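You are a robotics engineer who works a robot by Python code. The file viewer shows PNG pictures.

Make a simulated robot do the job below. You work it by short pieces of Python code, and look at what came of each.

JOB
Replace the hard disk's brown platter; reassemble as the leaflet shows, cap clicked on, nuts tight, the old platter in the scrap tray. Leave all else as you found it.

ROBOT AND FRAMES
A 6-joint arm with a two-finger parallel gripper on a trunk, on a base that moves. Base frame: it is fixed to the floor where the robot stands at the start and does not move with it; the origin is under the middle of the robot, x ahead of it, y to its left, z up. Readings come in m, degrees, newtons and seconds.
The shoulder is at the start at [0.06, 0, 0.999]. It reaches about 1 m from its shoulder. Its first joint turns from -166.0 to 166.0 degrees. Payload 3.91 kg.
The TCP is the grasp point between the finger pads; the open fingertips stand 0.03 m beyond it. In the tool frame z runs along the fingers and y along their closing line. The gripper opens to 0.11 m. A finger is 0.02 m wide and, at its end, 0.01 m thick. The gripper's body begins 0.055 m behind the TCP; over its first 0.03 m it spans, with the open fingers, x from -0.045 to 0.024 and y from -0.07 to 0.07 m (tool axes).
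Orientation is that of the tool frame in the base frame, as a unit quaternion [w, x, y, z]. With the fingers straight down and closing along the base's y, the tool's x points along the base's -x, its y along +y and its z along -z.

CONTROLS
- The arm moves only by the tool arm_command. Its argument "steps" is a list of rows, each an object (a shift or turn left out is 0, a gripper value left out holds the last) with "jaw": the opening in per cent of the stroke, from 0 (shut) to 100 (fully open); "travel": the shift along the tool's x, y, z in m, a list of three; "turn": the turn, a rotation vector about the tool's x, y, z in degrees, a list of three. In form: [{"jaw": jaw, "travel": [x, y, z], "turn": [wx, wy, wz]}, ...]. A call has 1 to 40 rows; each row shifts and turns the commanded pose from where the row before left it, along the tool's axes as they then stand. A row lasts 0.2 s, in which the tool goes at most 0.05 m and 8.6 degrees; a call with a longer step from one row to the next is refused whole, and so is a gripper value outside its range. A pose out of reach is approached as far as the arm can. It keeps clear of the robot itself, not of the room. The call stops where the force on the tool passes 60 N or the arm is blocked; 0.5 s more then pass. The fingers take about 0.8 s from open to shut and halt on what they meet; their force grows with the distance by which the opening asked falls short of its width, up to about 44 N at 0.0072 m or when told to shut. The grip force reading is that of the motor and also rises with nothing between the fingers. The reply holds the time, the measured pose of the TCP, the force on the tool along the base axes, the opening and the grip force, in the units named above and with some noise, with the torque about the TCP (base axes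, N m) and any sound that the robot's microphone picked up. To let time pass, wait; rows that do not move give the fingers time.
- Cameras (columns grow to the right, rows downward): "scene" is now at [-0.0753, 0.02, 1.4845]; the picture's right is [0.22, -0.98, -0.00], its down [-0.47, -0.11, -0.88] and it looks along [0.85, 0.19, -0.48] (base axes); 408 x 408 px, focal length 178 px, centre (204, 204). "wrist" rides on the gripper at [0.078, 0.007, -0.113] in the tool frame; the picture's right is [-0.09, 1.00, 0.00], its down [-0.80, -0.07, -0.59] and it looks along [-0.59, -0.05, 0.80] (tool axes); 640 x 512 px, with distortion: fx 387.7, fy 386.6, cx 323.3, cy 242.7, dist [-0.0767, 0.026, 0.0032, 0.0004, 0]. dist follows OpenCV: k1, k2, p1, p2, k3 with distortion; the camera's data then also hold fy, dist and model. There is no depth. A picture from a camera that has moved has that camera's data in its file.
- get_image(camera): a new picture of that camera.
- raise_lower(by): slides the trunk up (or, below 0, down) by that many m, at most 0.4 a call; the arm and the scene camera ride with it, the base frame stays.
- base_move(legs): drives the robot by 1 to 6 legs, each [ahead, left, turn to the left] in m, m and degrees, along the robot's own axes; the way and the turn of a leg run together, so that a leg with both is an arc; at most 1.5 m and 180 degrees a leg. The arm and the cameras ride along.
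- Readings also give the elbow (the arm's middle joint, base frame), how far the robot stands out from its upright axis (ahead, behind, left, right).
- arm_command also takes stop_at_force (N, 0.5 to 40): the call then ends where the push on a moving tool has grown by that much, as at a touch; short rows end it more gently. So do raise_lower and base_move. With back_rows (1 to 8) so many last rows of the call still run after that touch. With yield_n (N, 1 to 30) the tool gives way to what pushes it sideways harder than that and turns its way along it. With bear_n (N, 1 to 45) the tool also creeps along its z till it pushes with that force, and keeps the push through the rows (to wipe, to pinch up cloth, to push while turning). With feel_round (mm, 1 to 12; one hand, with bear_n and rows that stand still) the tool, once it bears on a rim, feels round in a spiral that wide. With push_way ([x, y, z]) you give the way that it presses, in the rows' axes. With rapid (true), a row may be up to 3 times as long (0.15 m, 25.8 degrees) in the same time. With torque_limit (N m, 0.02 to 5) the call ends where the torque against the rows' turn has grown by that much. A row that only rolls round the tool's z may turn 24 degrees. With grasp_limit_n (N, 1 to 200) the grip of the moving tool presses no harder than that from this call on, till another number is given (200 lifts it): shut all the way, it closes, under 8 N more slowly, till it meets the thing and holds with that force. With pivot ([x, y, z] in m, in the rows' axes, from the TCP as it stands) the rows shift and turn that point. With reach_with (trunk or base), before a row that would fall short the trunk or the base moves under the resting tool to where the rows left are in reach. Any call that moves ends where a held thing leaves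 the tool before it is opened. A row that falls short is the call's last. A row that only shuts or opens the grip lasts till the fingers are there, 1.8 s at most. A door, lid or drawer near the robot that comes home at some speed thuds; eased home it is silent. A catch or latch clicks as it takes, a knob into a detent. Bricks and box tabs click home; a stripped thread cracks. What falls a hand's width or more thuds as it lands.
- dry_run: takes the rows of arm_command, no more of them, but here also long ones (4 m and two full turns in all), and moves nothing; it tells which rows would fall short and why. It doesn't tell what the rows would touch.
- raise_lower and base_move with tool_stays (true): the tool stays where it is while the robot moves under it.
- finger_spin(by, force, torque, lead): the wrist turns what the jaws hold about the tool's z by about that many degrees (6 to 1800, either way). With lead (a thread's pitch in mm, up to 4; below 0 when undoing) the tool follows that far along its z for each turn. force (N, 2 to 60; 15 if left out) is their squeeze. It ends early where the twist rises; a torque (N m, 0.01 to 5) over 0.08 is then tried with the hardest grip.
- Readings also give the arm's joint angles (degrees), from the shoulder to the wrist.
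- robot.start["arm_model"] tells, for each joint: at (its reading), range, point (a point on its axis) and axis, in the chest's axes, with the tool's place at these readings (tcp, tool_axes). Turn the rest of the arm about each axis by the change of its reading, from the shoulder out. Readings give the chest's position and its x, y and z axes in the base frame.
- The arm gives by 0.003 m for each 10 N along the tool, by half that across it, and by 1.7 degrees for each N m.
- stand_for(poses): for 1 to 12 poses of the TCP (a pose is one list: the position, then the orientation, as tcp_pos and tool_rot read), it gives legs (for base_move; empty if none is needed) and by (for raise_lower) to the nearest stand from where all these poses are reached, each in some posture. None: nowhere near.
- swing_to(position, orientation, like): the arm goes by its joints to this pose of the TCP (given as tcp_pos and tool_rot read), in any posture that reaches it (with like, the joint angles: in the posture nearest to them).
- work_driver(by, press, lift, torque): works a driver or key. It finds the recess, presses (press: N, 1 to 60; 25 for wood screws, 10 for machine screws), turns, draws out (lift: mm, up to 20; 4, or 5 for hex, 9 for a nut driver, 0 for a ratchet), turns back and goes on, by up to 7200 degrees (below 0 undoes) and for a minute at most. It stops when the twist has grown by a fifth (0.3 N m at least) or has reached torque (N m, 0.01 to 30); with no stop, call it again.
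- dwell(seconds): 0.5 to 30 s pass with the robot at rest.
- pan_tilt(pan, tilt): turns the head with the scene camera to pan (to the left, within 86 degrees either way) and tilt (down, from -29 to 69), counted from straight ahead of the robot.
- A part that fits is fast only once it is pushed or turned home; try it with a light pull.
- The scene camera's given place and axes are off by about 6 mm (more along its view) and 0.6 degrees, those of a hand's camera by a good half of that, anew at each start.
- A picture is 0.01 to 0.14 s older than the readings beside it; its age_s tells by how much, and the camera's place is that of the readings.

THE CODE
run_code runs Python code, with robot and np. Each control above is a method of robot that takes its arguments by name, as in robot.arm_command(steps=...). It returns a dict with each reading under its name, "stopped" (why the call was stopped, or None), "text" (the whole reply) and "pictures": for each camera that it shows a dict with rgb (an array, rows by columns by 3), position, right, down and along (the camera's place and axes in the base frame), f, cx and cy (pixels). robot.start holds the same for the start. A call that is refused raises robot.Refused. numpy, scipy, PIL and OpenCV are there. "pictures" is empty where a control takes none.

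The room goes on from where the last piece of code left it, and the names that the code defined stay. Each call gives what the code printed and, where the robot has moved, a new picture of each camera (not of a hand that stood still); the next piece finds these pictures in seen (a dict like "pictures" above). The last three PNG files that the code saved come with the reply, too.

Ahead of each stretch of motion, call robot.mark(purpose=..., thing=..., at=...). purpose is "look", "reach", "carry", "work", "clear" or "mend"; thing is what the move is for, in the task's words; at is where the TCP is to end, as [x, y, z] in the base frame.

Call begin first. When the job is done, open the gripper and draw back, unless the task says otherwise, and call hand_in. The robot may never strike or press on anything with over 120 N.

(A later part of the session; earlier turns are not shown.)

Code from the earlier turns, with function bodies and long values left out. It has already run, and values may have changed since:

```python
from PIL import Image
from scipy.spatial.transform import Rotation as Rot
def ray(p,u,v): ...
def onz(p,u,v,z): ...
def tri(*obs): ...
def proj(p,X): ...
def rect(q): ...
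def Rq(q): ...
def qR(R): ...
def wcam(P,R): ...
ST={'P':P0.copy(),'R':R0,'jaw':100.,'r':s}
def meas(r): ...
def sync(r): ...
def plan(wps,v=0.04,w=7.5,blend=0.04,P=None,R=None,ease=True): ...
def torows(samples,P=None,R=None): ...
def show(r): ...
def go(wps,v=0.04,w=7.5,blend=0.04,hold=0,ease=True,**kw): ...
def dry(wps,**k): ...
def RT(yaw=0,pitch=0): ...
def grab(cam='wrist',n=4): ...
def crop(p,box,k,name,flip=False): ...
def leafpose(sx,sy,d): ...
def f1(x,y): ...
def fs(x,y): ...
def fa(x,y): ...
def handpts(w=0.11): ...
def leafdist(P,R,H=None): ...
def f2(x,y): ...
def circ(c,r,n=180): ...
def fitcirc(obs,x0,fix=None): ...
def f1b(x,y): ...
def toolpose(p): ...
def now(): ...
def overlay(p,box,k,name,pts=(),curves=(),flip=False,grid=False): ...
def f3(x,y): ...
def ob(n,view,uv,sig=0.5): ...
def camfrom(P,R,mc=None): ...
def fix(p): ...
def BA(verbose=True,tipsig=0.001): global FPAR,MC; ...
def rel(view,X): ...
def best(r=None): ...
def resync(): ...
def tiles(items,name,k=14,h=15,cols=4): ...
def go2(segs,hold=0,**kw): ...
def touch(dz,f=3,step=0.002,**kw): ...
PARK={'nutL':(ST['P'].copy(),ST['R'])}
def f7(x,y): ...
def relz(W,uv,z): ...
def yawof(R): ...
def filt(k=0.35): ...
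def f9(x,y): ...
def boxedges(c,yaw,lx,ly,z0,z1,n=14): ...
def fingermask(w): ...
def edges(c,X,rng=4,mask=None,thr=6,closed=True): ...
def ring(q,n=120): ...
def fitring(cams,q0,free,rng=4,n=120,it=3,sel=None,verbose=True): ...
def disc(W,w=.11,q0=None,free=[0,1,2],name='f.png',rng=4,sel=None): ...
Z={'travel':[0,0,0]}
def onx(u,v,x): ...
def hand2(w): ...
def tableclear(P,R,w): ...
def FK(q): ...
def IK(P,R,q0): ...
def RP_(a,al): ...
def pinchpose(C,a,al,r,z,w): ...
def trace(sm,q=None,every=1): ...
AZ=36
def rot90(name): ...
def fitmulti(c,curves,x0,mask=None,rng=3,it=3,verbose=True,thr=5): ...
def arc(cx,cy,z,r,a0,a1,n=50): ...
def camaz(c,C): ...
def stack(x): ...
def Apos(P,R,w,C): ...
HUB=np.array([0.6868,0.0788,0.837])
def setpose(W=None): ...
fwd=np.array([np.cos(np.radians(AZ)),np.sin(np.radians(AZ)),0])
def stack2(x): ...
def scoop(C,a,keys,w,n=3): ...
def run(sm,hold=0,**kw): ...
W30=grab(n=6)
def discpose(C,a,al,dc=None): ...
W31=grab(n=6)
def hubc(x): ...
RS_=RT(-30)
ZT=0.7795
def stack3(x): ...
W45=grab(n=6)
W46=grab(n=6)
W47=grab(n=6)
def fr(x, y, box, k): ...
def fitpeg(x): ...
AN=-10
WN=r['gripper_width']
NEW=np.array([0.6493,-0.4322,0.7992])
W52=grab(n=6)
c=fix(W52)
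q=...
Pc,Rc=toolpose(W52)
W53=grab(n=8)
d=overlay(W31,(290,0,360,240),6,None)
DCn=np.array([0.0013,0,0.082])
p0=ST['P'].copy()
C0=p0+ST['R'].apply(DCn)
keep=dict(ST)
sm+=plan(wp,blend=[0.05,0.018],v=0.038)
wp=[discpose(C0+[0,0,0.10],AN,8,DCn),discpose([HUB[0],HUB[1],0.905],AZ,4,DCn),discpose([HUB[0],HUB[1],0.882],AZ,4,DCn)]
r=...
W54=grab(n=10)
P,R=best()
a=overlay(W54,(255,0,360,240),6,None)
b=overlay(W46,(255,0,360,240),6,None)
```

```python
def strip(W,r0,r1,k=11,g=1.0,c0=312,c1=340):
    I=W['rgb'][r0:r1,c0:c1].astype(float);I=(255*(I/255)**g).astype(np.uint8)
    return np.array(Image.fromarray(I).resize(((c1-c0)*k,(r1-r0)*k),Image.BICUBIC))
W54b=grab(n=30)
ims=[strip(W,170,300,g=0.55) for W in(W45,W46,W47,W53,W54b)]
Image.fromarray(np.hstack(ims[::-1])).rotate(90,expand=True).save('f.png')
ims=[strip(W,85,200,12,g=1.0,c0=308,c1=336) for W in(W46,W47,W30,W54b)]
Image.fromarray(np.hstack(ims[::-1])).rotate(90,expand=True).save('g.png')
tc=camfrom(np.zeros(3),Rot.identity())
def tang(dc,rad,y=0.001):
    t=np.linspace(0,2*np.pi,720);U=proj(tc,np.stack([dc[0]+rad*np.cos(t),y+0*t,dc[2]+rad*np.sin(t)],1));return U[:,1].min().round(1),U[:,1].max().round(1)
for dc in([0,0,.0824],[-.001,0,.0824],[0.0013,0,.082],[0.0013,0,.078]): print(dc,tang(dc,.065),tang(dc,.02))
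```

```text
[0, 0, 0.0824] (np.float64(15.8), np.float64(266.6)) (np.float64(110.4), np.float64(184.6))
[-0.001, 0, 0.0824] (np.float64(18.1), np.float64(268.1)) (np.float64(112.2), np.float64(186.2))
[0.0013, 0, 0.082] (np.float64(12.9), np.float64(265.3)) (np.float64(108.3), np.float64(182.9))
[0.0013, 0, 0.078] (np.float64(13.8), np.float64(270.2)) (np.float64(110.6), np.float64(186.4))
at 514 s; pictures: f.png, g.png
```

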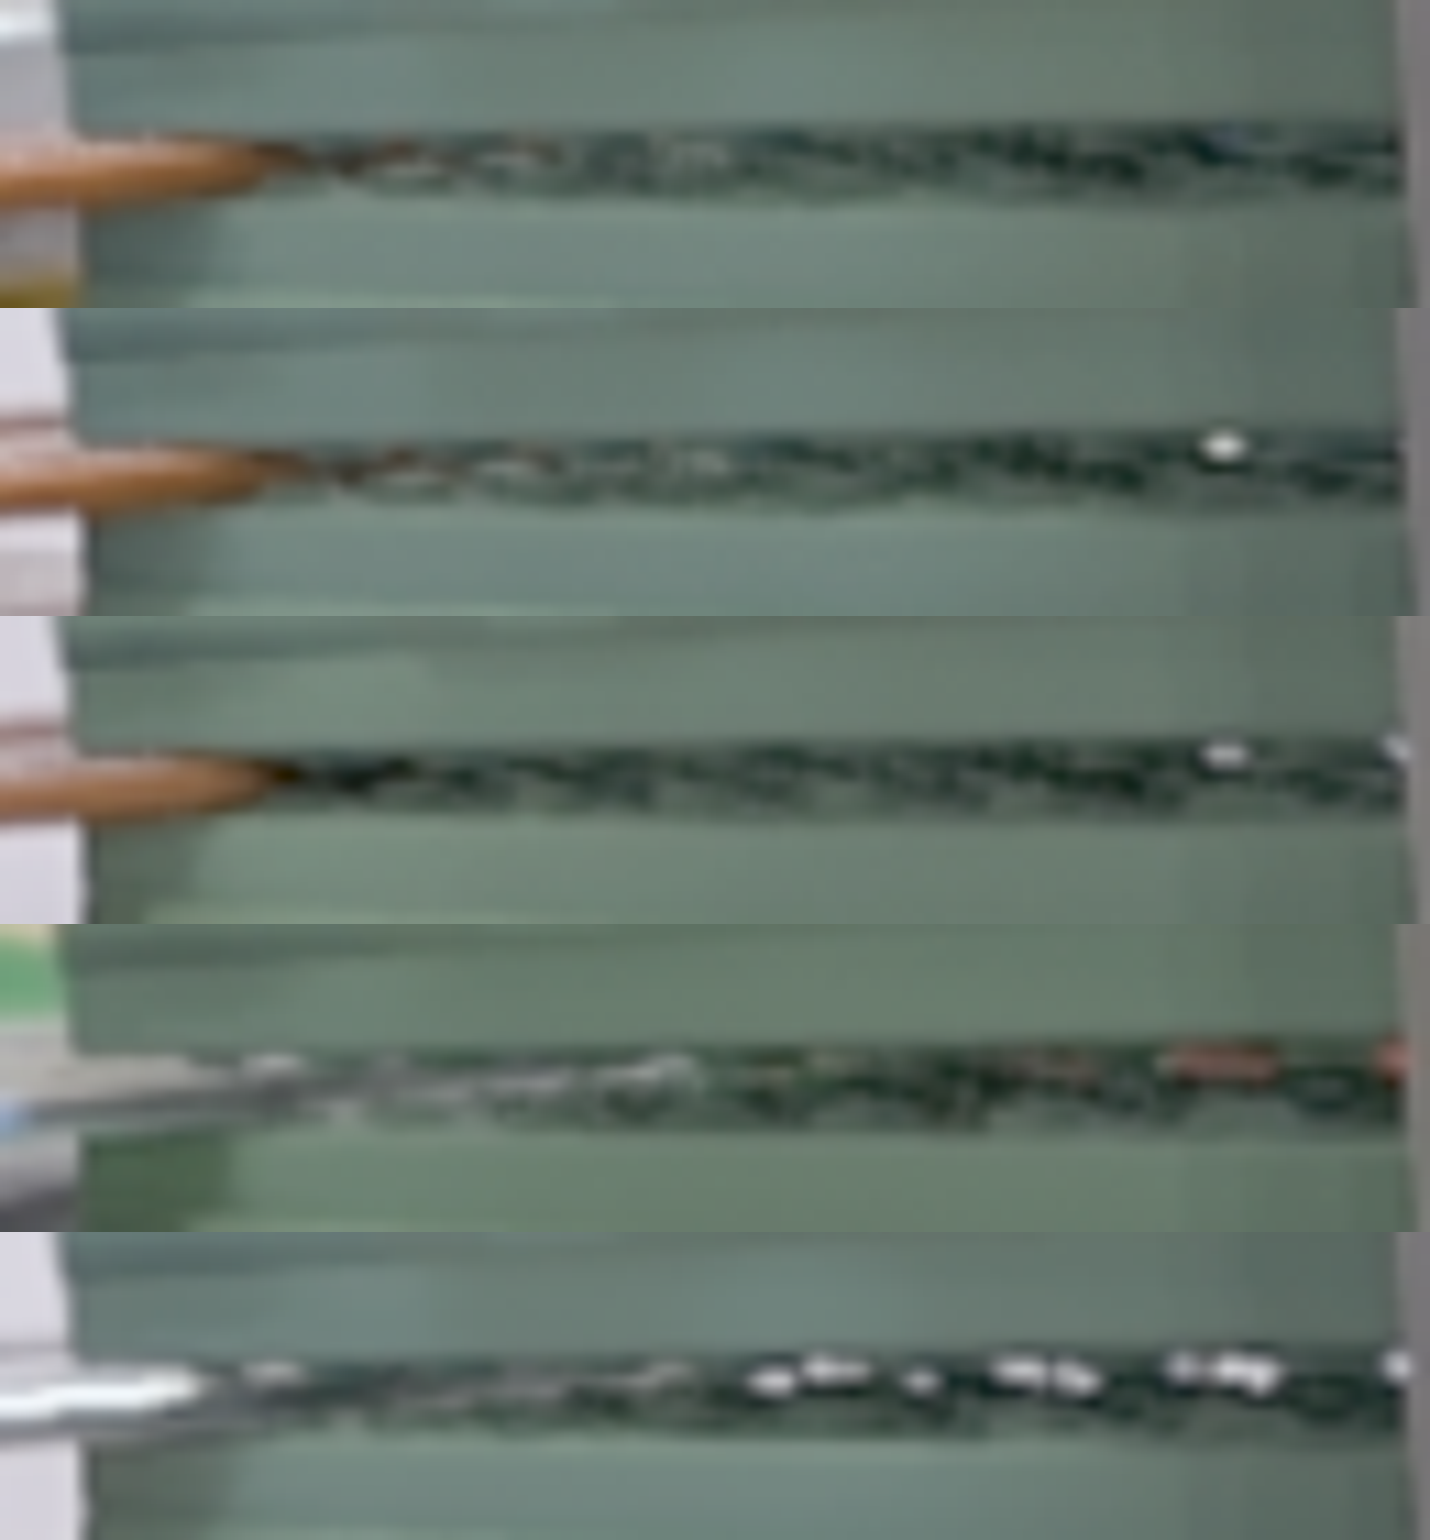

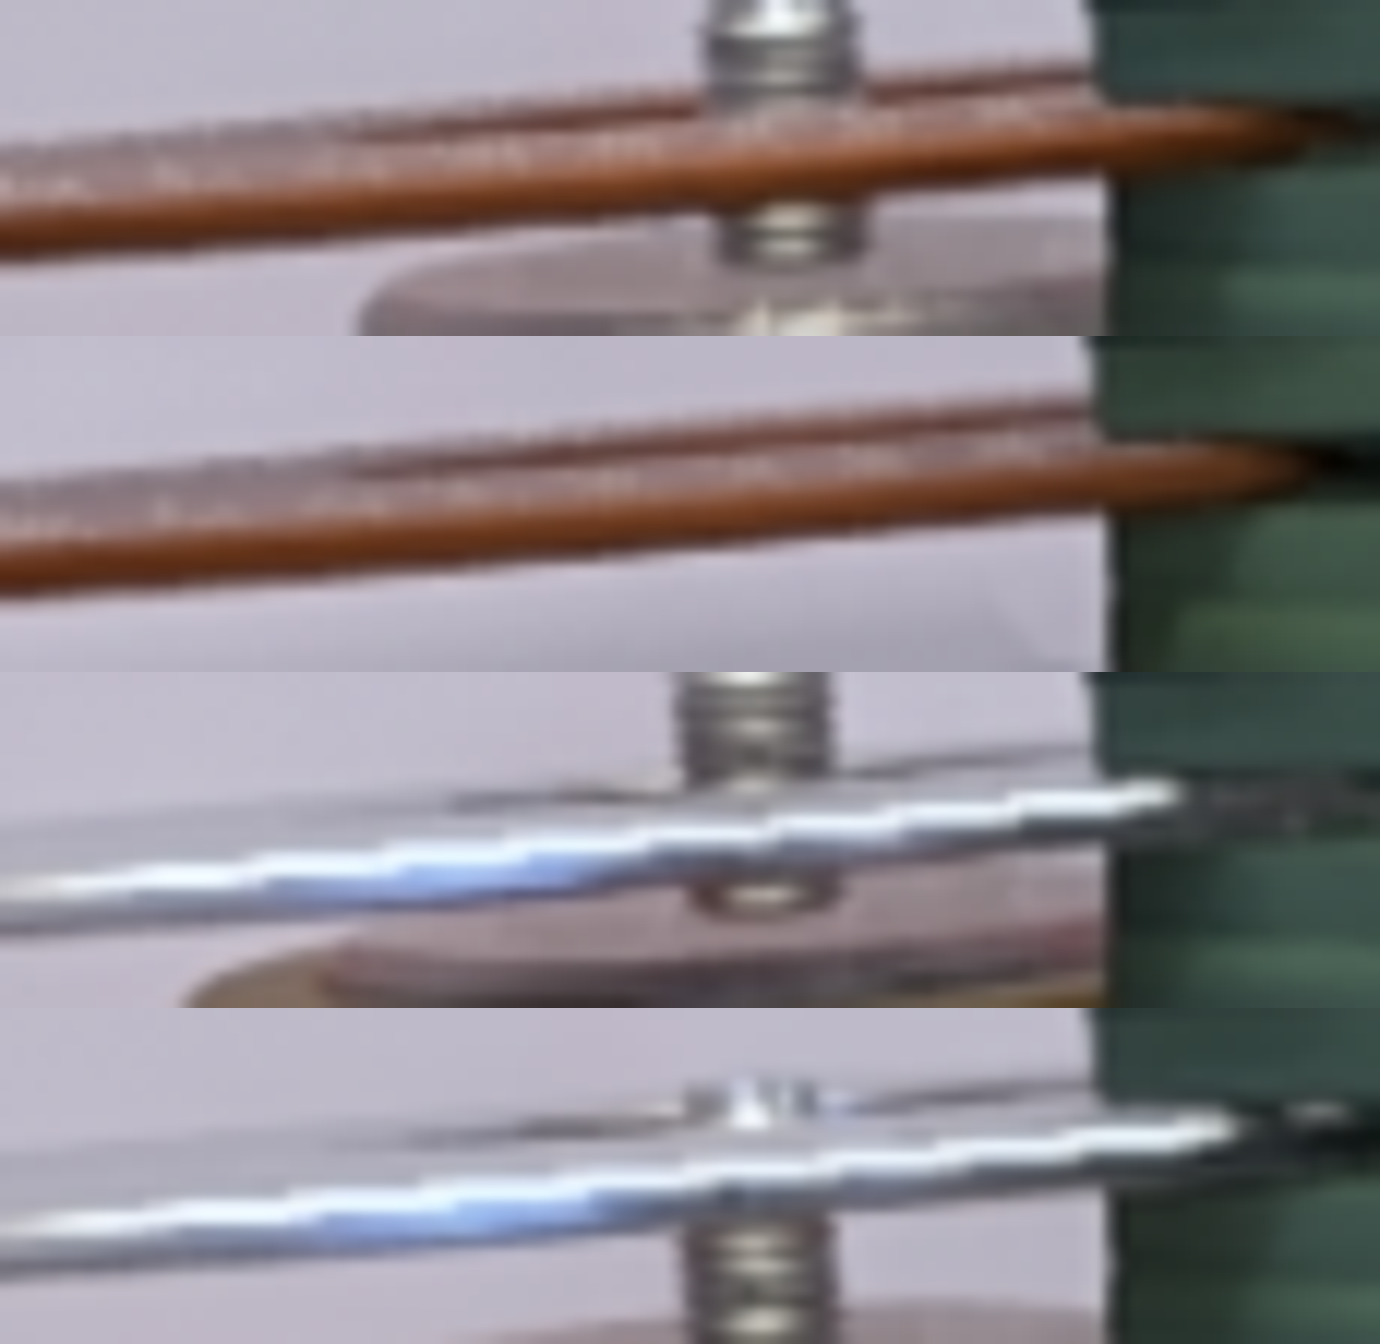

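```python
def hubfit(W,verbose=True,lvl=2,name=None):
    c=fix(W);az=camaz(c,HUB)
    def cv(x):
        cx,cy,z=x;zt=z-0.0099*lvl
        o=[arc(cx,cy,zt-.0016,.065,az-65,az+15),arc(cx,cy,zt-.0099-.0016,.065,az-65,az+5),arc(cx,cy,zt,.065,az-125,az-80,25)]
        v=[]
        for rad,z0,z1,sg in((0.026,zt+.002,zt+.006,-1),(0.026,zt+.002,zt+.006,1)):
            dist=np.linalg.norm(c['position'][:2]-[cx,cy]);t=np.radians(az)+sg*np.arccos(rad/dist)
            v.append(np.array([[cx+rad*np.cos(t),cy+rad*np.sin(t),zz] for zz in np.linspace(z0,z1,8)]))
        return o+v
    x=fitmulti(c,cv,HUB,fingermask(.002),rng=4,verbose=verbose);Pc,Rc=toolpose(W)
    if name: overlay(W,(200,0,370,280),5,name,curves=[proj(c,X) for X in cv(x)]);rot90(name)
    return x,Pc,Rc
def hubintool(W,**k):
    x,Pc,Rc=hubfit(W,**k);n=Rc.apply([0,1,0]);t=((Pc-x)@n)/n[2]
    X=x+[0,0,t];print('axis in tool',Rc.inv().apply(X-Pc),'platter above hub top',round(t,4));return Rc.inv().apply(X-Pc),t
h45=hubintool(W45);h46=hubintool(W46,name='g.png');h54=hubintool(W54b,name='f.png')
```

```text
fit [0.6866 0.0771 0.837 ] sd [0.55 0.33 0.16] n [50, 50, 25, 8, 0] med 0.2
axis in tool [-0.001   0.      0.0818] platter above hub top -0.0084
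fit [0.6868 0.0789 0.836 ] sd [0.57 0.36 0.19] n [50, 50, 25, 8, 0] med 0.22
axis in tool [-0.001   0.      0.0816] platter above hub top 0.0065
fit [0.6877 0.0792 0.8362] sd [0.36 0.19 0.14] n [50, 50, 25, 8, 3] med 0.29
axis in tool [ 0.0002 -0.      0.0835] platter above hub top 0.0109
at 514 s; pictures: g.png, f.png
```

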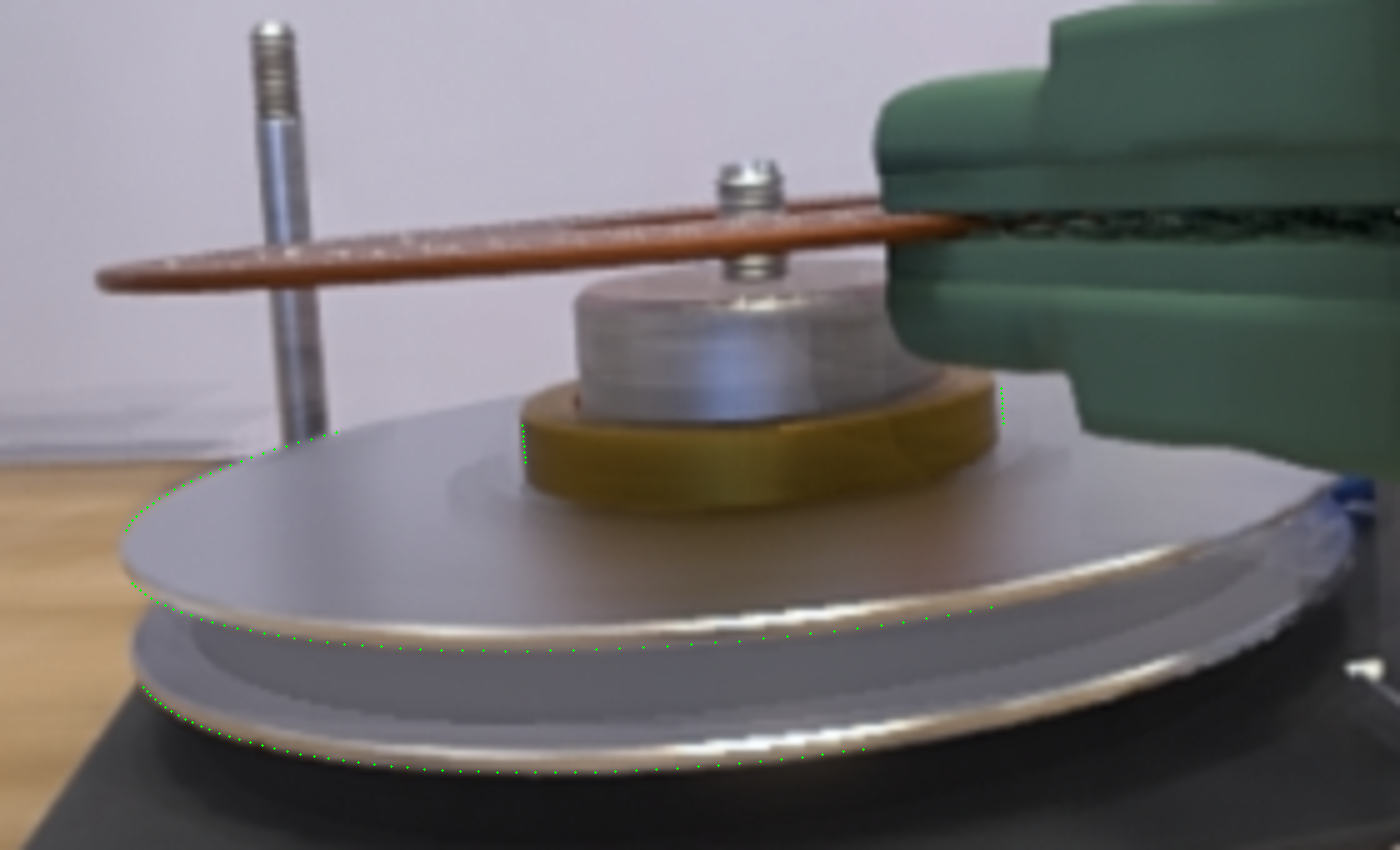

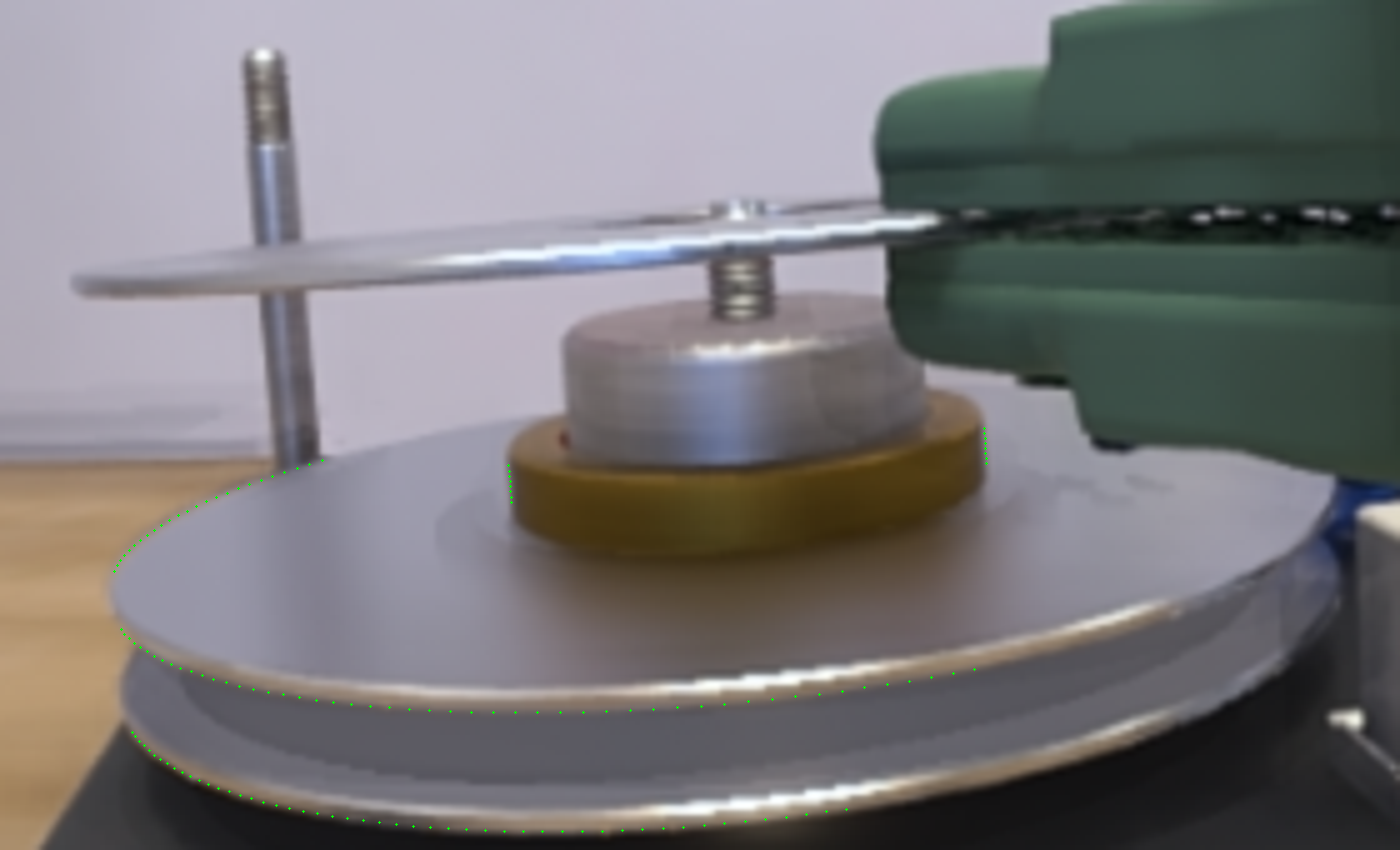

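```python
setpose()
sh=ST['R'].apply([-0.0009,0,0.0003]);sh[2]=0
p=ST['P']+sh
r=go([(p-[0,0,0.006],ST['R'])],v=0.003,ease=False)
r=go([(ST['P']-[0,0,0.009],ST['R'])],v=0.0012,ease=False,stop_at_force=2.5)
if r['stopped']: setpose()
W55=grab(n=8);h=hubintool(W55,name='f.png')
```

```text
t 514.9 tcp [0.6214, 0.0294, 0.8472] rot [0.309, 0.331, 0.651, 0.61] F [0.3, -0.2, -1.2] T [-0.04, 0.06, -0.02] w 0.0009 gf 42.5 j [17.8, 63.7, 0.0, 93.7, 122.6, 73.4, -71.2] stopped None
   > joints allow a turn about the tool's z of: [240.0, -100.0]
   err mm [-0.3387 -0.9166 -0.3059] deg [ 0.095   0.0247 -0.0501]
t 516.5 tcp [0.6232, 0.0298, 0.8444] rot [0.31, 0.33, 0.649, 0.611] F [0.6, 0.7, 0.2] T [0.06, 0.0, 0.02] w 0.0009 gf 42.3 j [17.8, 64.4, 0.0, 93.4, 122.7, 73.9, -71.5] stopped stopped in row 6: the force on the tool changed by as much as was asked; the commanded pose now lies on the row's line, as far along as the tool got
   > joints allow a turn about the tool's z of: [240.0, -100.0]
   > stopped in row 6: the force on the tool changed by as much as was asked; the commanded pose now lies on the row's line, as far along as the tool got
   err mm [ 1.4613 -0.5166  5.8941] deg [ 0.2362 -0.2284 -0.0856]
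fit [0.6874 0.0781 0.8375] sd [0.46 0.28 0.15] n [50, 50, 25, 8, 0] med 0.22
axis in tool [ 0.0016 -0.      0.0816] platter above hub top 0.0012
at 516 s; pictures: scene, wrist, f.png
```

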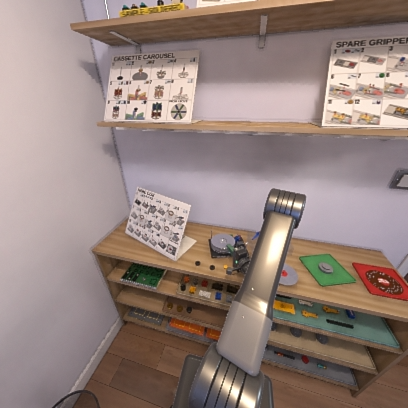

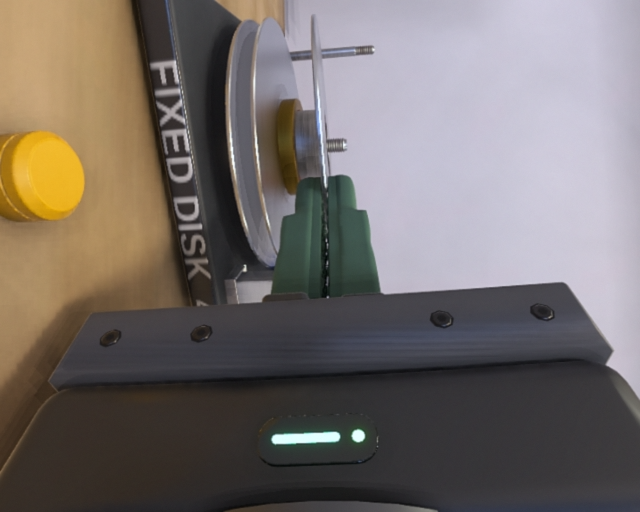

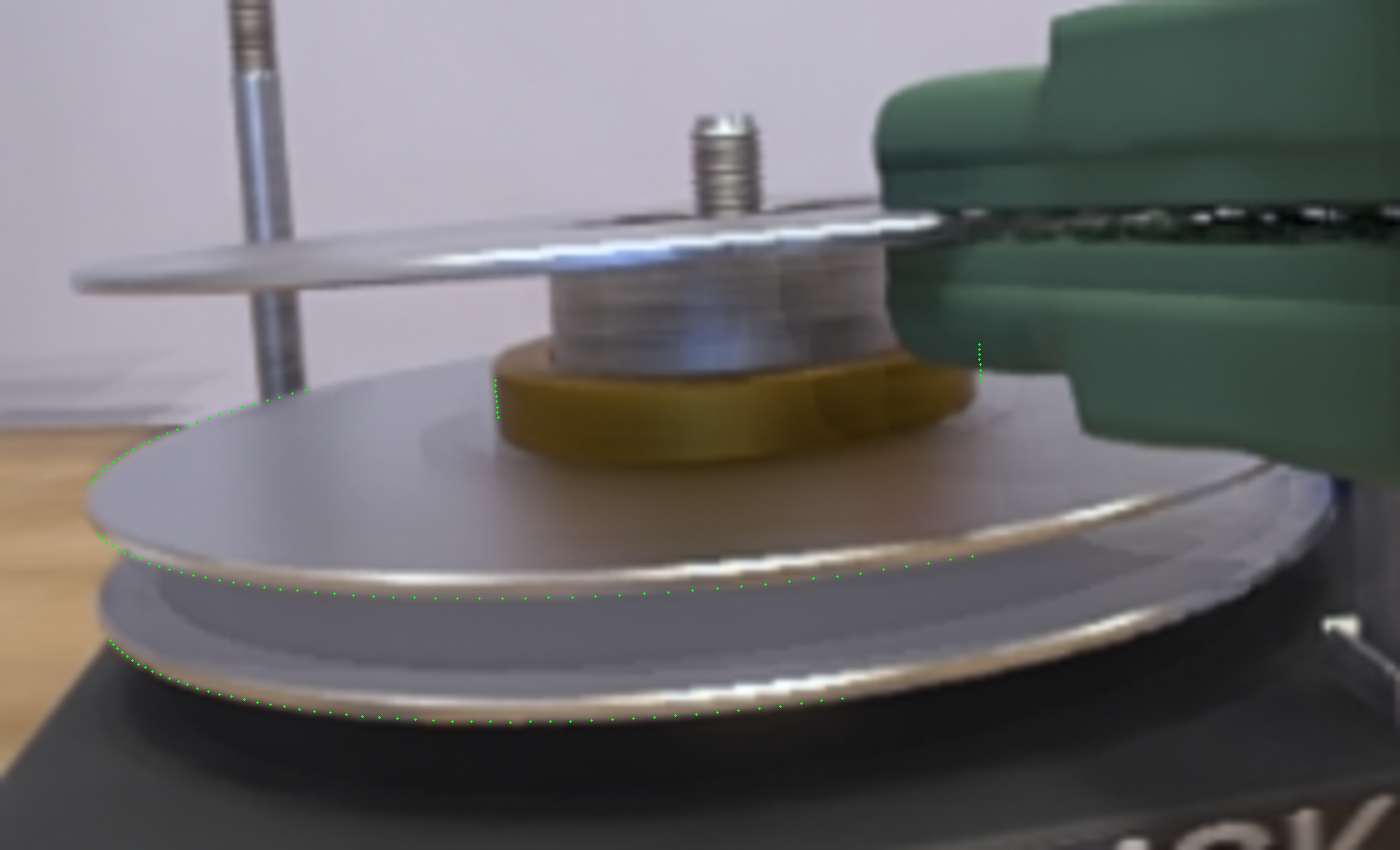

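```python
def meanF(r):
    import re
    m=re.search(r'mean force: \[(.*?)\]',r['text']);return np.array([float(x) for x in m.group(1).split(',')]) if m else np.array(r['ft_force'])
r=go([(ST['P']-[0,0,0.0005],ST['R'])],hold=6)
F=meanF(r);lf=np.array([-fwd[1],fwd[0],0]);print('fwd,left,up',F@fwd,F@lf,F[2])
W56=grab(n=10);h=hubintool(W56,name=None)
Image.fromarray(np.hstack([strip(W,85,200,12,g=1.3,c0=300,c1=340) for W in(W55,W56)][::-1])).rotate(90,expand=True).save('g.png')
```

```text
t 517.9 tcp [0.623, 0.0295, 0.844] rot [0.31, 0.328, 0.648, 0.613] F [1.5, 2.5, 1.9] T [0.07, -0.09, 0.01] w 0.0009 gf 41.8 j [17.9, 64.5, 0.0, 93.4, 122.8, 74.2, -71.6] stopped None
   > mean force: [2.55, 1.81, 0.91]
   > joints allow a turn about the tool's z of: [240.0, -100.0]
   err mm [0.111  0.2657 0.4177] deg [ 0.1718 -0.261   0.142 ]
fwd,left,up 3.1268846423054923 -0.034531633527151516 0.91
fit [0.6878 0.08   0.8371] sd [0.4  0.22 0.13] n [50, 50, 25, 8, 0] med 0.16
axis in tool [0.0015 0.     0.0824] platter above hub top 0.0013
at 518 s; pictures: scene, wrist, g.png
```

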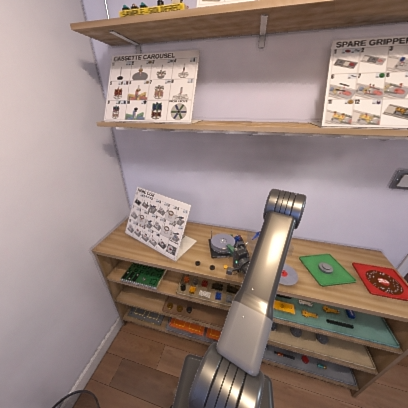

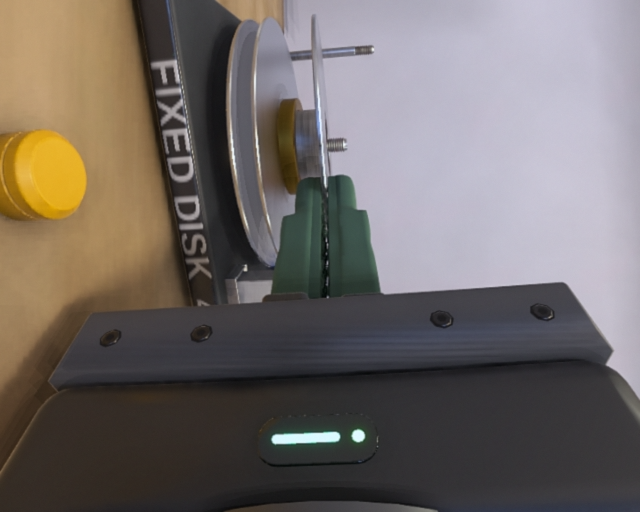

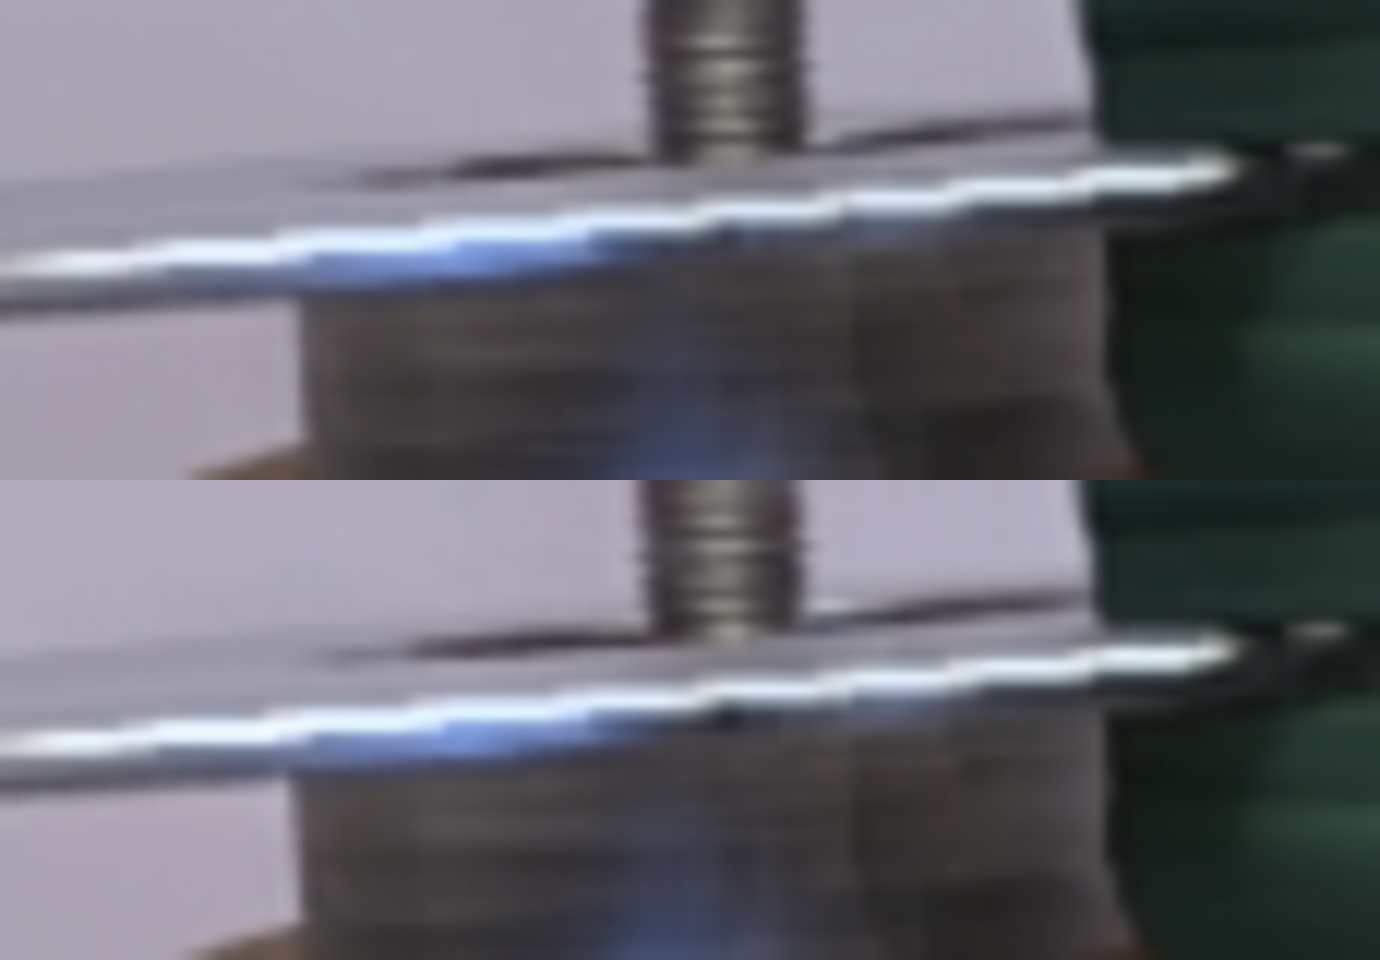

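```python
def rep(r):
    F=meanF(r);print('fwd,left,up',round(F@fwd,2),round(F@lf,2),round(F[2],2));return F
r=go([(ST['P']+fwd*0.0012,ST['R']),(ST['P']+fwd*0.0014-[0,0,0.002],ST['R'])],v=0.0008,blend=0.0003,ease=False,hold=4);F=rep(r)
W57=grab(n=6);h=hubintool(W57,name='f.png')
```

```text
t 519.6 tcp [0.6217, 0.032, 0.8419] rot [0.309, 0.33, 0.651, 0.61] F [-0.3, 0.4, -1.4] T [-0.06, 0.03, 0.04] w 0.0009 gf 42.0 j [17.8, 64.7, 0.0, 93.2, 122.7, 73.8, -71.6] stopped None
   > mean force: [-0.01, 0.89, -0.6]
   > joints allow a turn about the tool's z of: [240.0, -100.0]
   err mm [-2.3216  1.9428  0.3177] deg [-0.1528  0.1734  0.07  ]
fwd,left,up 0.52 0.73 -0.6
fit [0.6865 0.0779 0.8372] sd [0.56 0.38 0.17] n [50, 50, 25, 8, 0] med 0.2
axis in tool [ 0.0013 -0.      0.0807] platter above hub top -0.0015
at 520 s; pictures: scene, wrist, f.png
```

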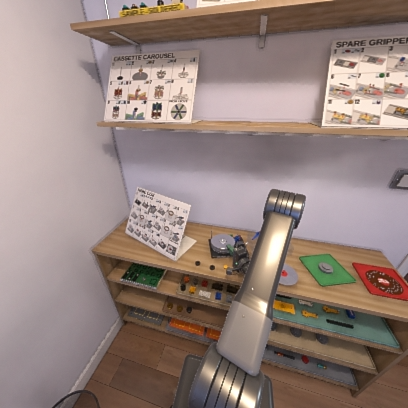

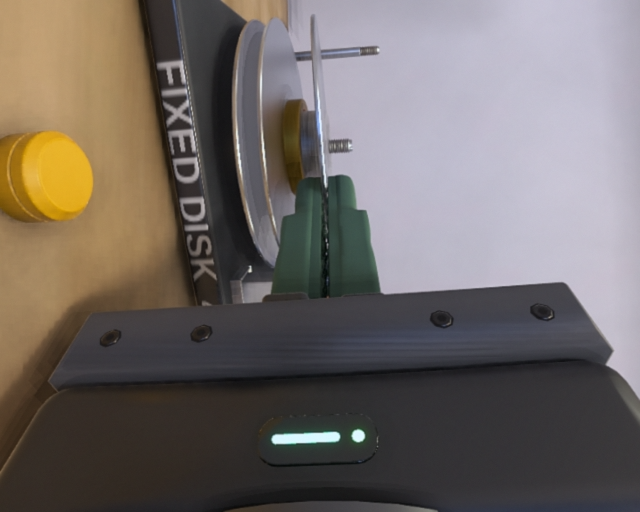

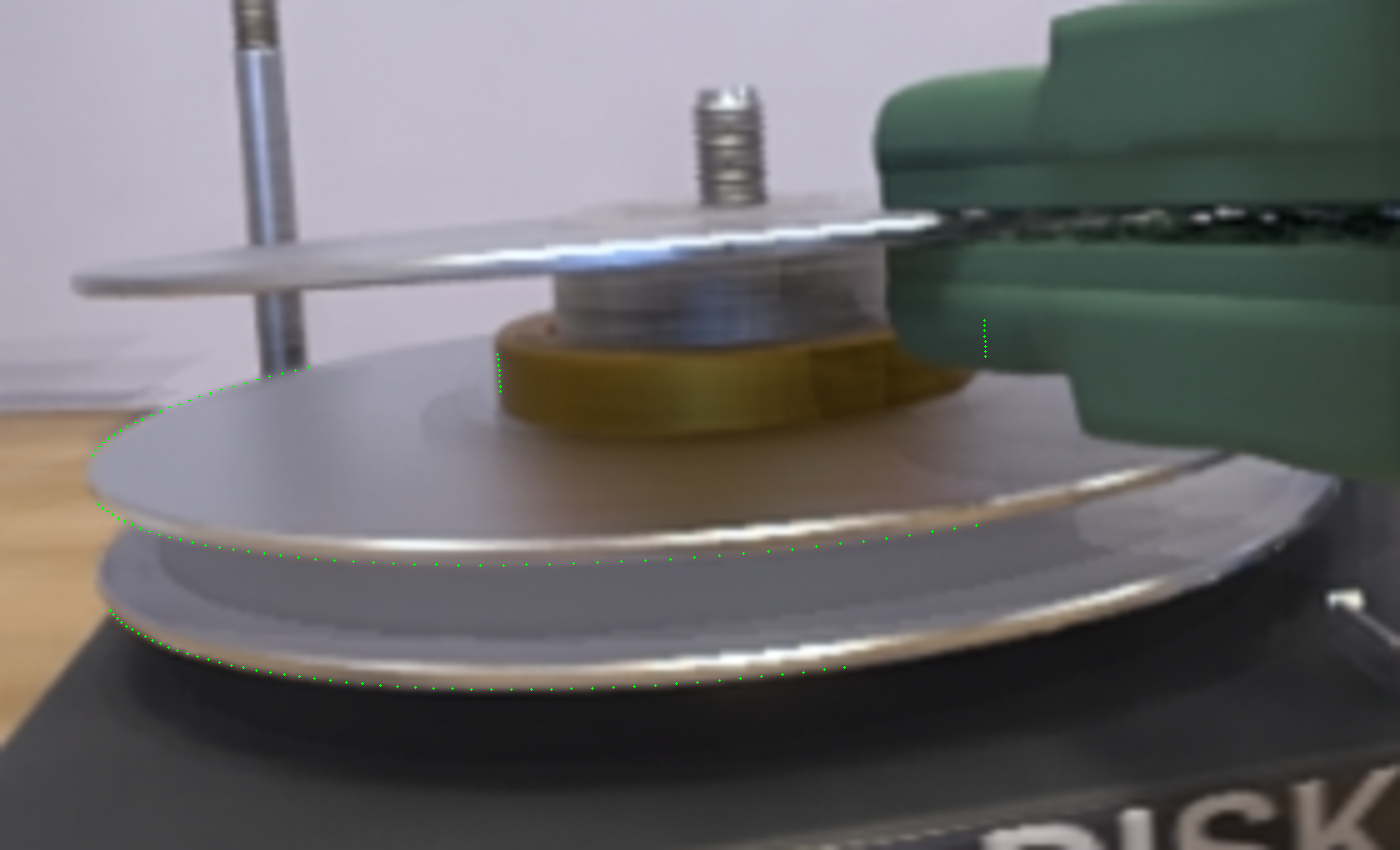

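```python
DCn=np.array([0.0012,0,0.081])
C0=ST['P']+ST['R'].apply(DCn)+lf*0.0002;al0=Apos(*best(),.0019,HUB)['al'];print(al0)
sm=[]
for t in np.linspace(0,1,6)[1:]:
    R=Rot.from_rotvec(np.radians(5.3-al0)*t*ST['R'].apply([1,0,0]))*ST['R']
    sm.append((C0-[0,0,0.0066*t]-R.apply(DCn),R,0.))
r=run(sm,hold=2,stop_at_force=4);F=rep(r)
W58=grab(n=6);h=hubintool(W58,name='f.png');print(Apos(*best(),.0019,HUB))
```

```text
3.67
t 521.2 tcp [0.6229, 0.0316, 0.8366] rot [0.304, 0.337, 0.659, 0.6] F [0.6, 1.3, 0.3] T [0.06, -0.04, 0.06] w 0.0009 gf 42.1 j [17.6, 64.5, 0.0, 93.3, 122.4, 72.1, -71.1] stopped None
   > mean force: [0.71, 2.09, -0.13]
   > joints allow a turn about the tool's z of: [240.0, -100.0]
   err mm [-1.145   1.2797 -0.6801] deg [-0.0591  0.3807 -0.1571]
fwd,left,up 1.8 1.27 -0.13
fit [0.6893 0.0786 0.8374] sd [0.45 0.27 0.14] n [50, 50, 25, 8, 0] med 0.18
axis in tool [0.0012 0.     0.0814] platter above hub top -0.0084
{'r': 0.0491, 'lat': -0.0017, 'z': 0.8328, 'a': 36.08, 'al': 5.44, 'roll': 0.2}
at 521 s; pictures: scene, wrist, f.png
```

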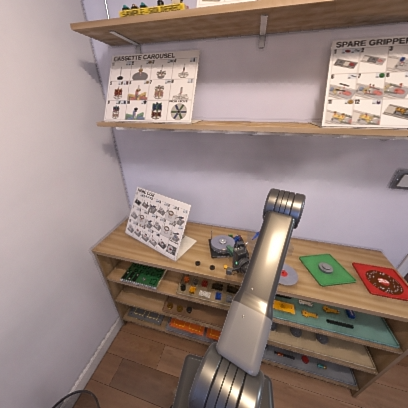

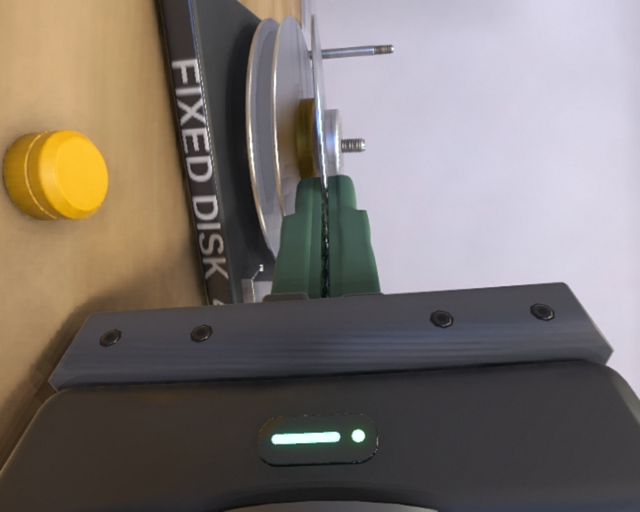

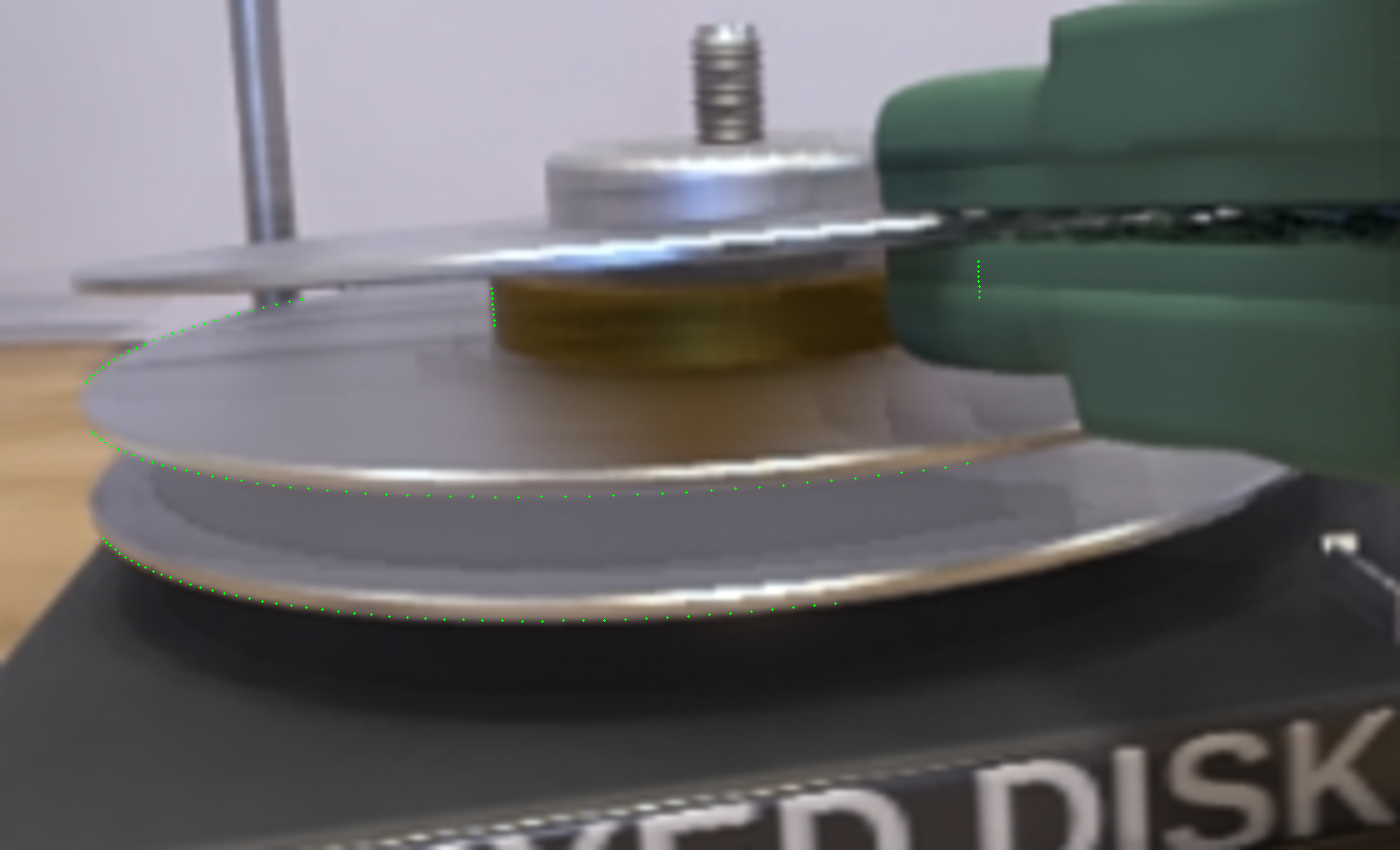

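```python
robot.mark(purpose='clear',thing='new platter',at=[float(x) for x in ST['P']-fwd*0.024])
r=robot.arm_command(steps=[{'jaw':7.5},Z]);ST['jaw']=7.5;ST['r']=r
r=go([(ST['P']-fwd*0.024,ST['R'])],v=0.004,hold=1)
W59=grab(n=6);c=fix(W59);x,Pc,Rc=hubfit(W59)
overlay(W59,(220,0,370,280),5,'f.png',curves=[proj(c,circ([x[0],x[1],x[2]-.0099],.065,160))]);rot90('f.png')
```

```text
t 524.4 tcp [0.6042, 0.0166, 0.8361] rot [0.305, 0.335, 0.661, 0.598] F [-0.7, 0.5, -0.4] T [0.05, 0.03, -0.01] w 0.0083 gf 0.2 j [20.2, 64.1, 0.0, 95.7, 120.4, 73.6, -72.8] stopped None
   > joints allow a turn about the tool's z of: [240.0, -100.0]
   err mm [-0.4285  0.3866 -1.1801] deg [-0.4561  0.314  -0.0686]
fit [0.6829 0.0758 0.8377] sd [0.94 0.55 0.26] n [47, 50, 17, 0, 0] med 0.24
at 524 s; pictures: scene, wrist, f.png
```

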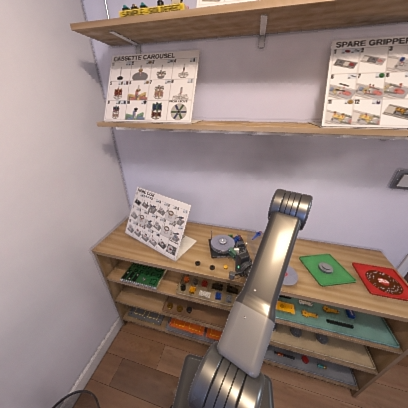

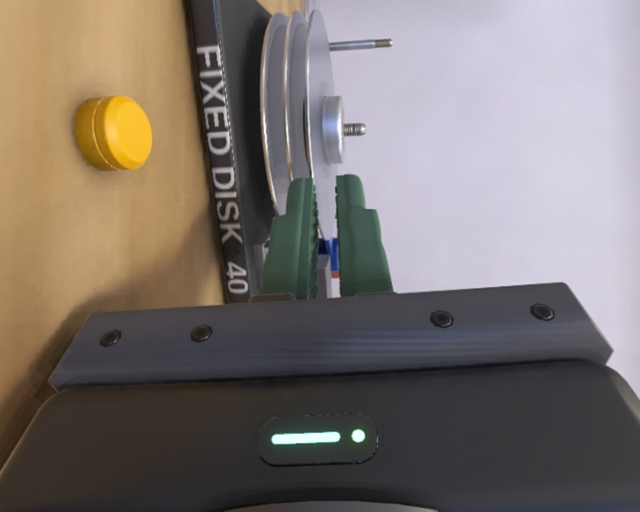

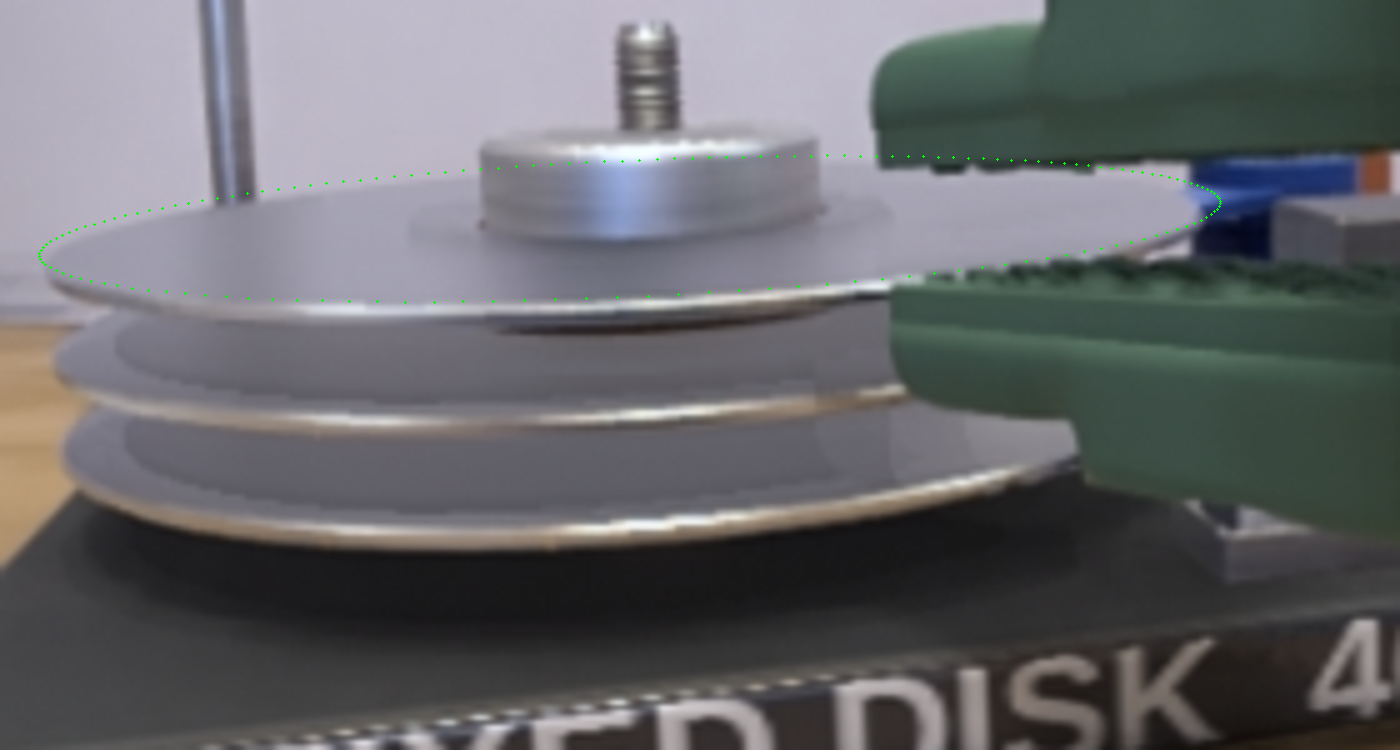

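```python
setpose()
SP=PARK['spacer'][2].copy();print(SP)
robot.mark(purpose='reach',thing='spacer ring',at=[float(x) for x in SP])
wp=[(ST['P']-fwd*0.008+[0,0,0.045],RP_(AZ,16),10),(np.array([0.595,-0.06,0.905]),RP_(42,58),35),(SP+[0,0,0.075],RS_,55),(SP+[0,0,0.028],RS_,55)]
sm=plan(wp,blend=[0.03,0.03,0.02]);trace(sm,every=2);print(robot.dry_run(steps=torows(sm))['text'])
r=run(sm,hold=1)
W60=grab(n=6);c=fix(W60);Pc,Rc=toolpose(W60)
def ringfit(W,C,rad,w,ex=70,rng=4):
    c=fix(W);q,E=fitring([(c,fingermask(w))],[*C,rad],[0,1,3],rng=rng,sel=lambda a:abs((a-camaz(c,C)+180)%360-180)>ex);return q,c
q,c=ringfit(W60,[SP[0],SP[1],ZT+.008],.026,.061)
overlay(W60,(240,90,410,250),6,'f.png',curves=[proj(c,ring(q,90))]);print(Pc,best()[0],np.degrees((Rc*RS_.inv()).as_rotvec()))
```

```text
[ 0.611  -0.1159  0.8103]
[ 20.  59.   0.  97. 118.  67. -69.] tips [0.6256 0.032  0.8546] [0.6243 0.031  0.8453] leaf 0.223
[ 19.  47.   0.  96. 102.  50. -51.] tips [0.6217 0.015  0.8796] [0.6162 0.0107 0.8643] leaf 0.228
[ 15.  42.   0.  92.  77.  40. -25.] tips [ 0.6206 -0.0078  0.8852] [ 0.608  -0.0184  0.865 ] leaf 0.244
[11. 40.  0. 88. 49. 39.  1.] tips [ 0.6205 -0.0306  0.8861] [ 0.5996 -0.05    0.8649] leaf 0.264
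[ 9. 41.  0. 83. 27. 45. 16.] tips [ 0.6222 -0.0523  0.8792] [ 0.5946 -0.0829  0.8618] leaf 0.285
[ 7. 44.  0. 79. 11. 52. 23.] tips [ 0.6248 -0.0729  0.8662] [ 0.5942 -0.1159  0.8569] leaf 0.291
[ 5. 50.  0. 76.  0. 54. 25.] tips [ 0.6261 -0.0897  0.8235] [ 0.5959 -0.142   0.8235] leaf 0.294
[ 5. 52.  0. 76.  0. 52. 25.] tips [ 0.6261 -0.0897  0.8079] [ 0.5959 -0.142   0.8079] leaf 0.296
every row is in reach
t 529.1 tcp [0.6107, -0.1157, 0.8373] rot [-0.001, 0.26, 0.966, 0.002] F [0.3, -0.2, -0.2] T [0.0, -0.03, 0.05] w 0.0605 gf 0.0 j [5.3, 51.5, 0.0, 76.5, 0.3, 51.9, 24.6] stopped None
   > joints allow a turn about the tool's z of: [140.0, -190.0]
   err mm [-0.2855  0.1501 -1.0193] deg [ 0.2509  0.0514 -0.1285]
ring [ 0.6124 -0.1171  0.7875  0.0253] n 73 med 0.12
[ 0.6114 -0.1171  0.8374] [ 0.611  -0.1164  0.8374] [ 0.2268  0.0673 -0.0671]
at 529 s; pictures: scene, wrist, f.png
```

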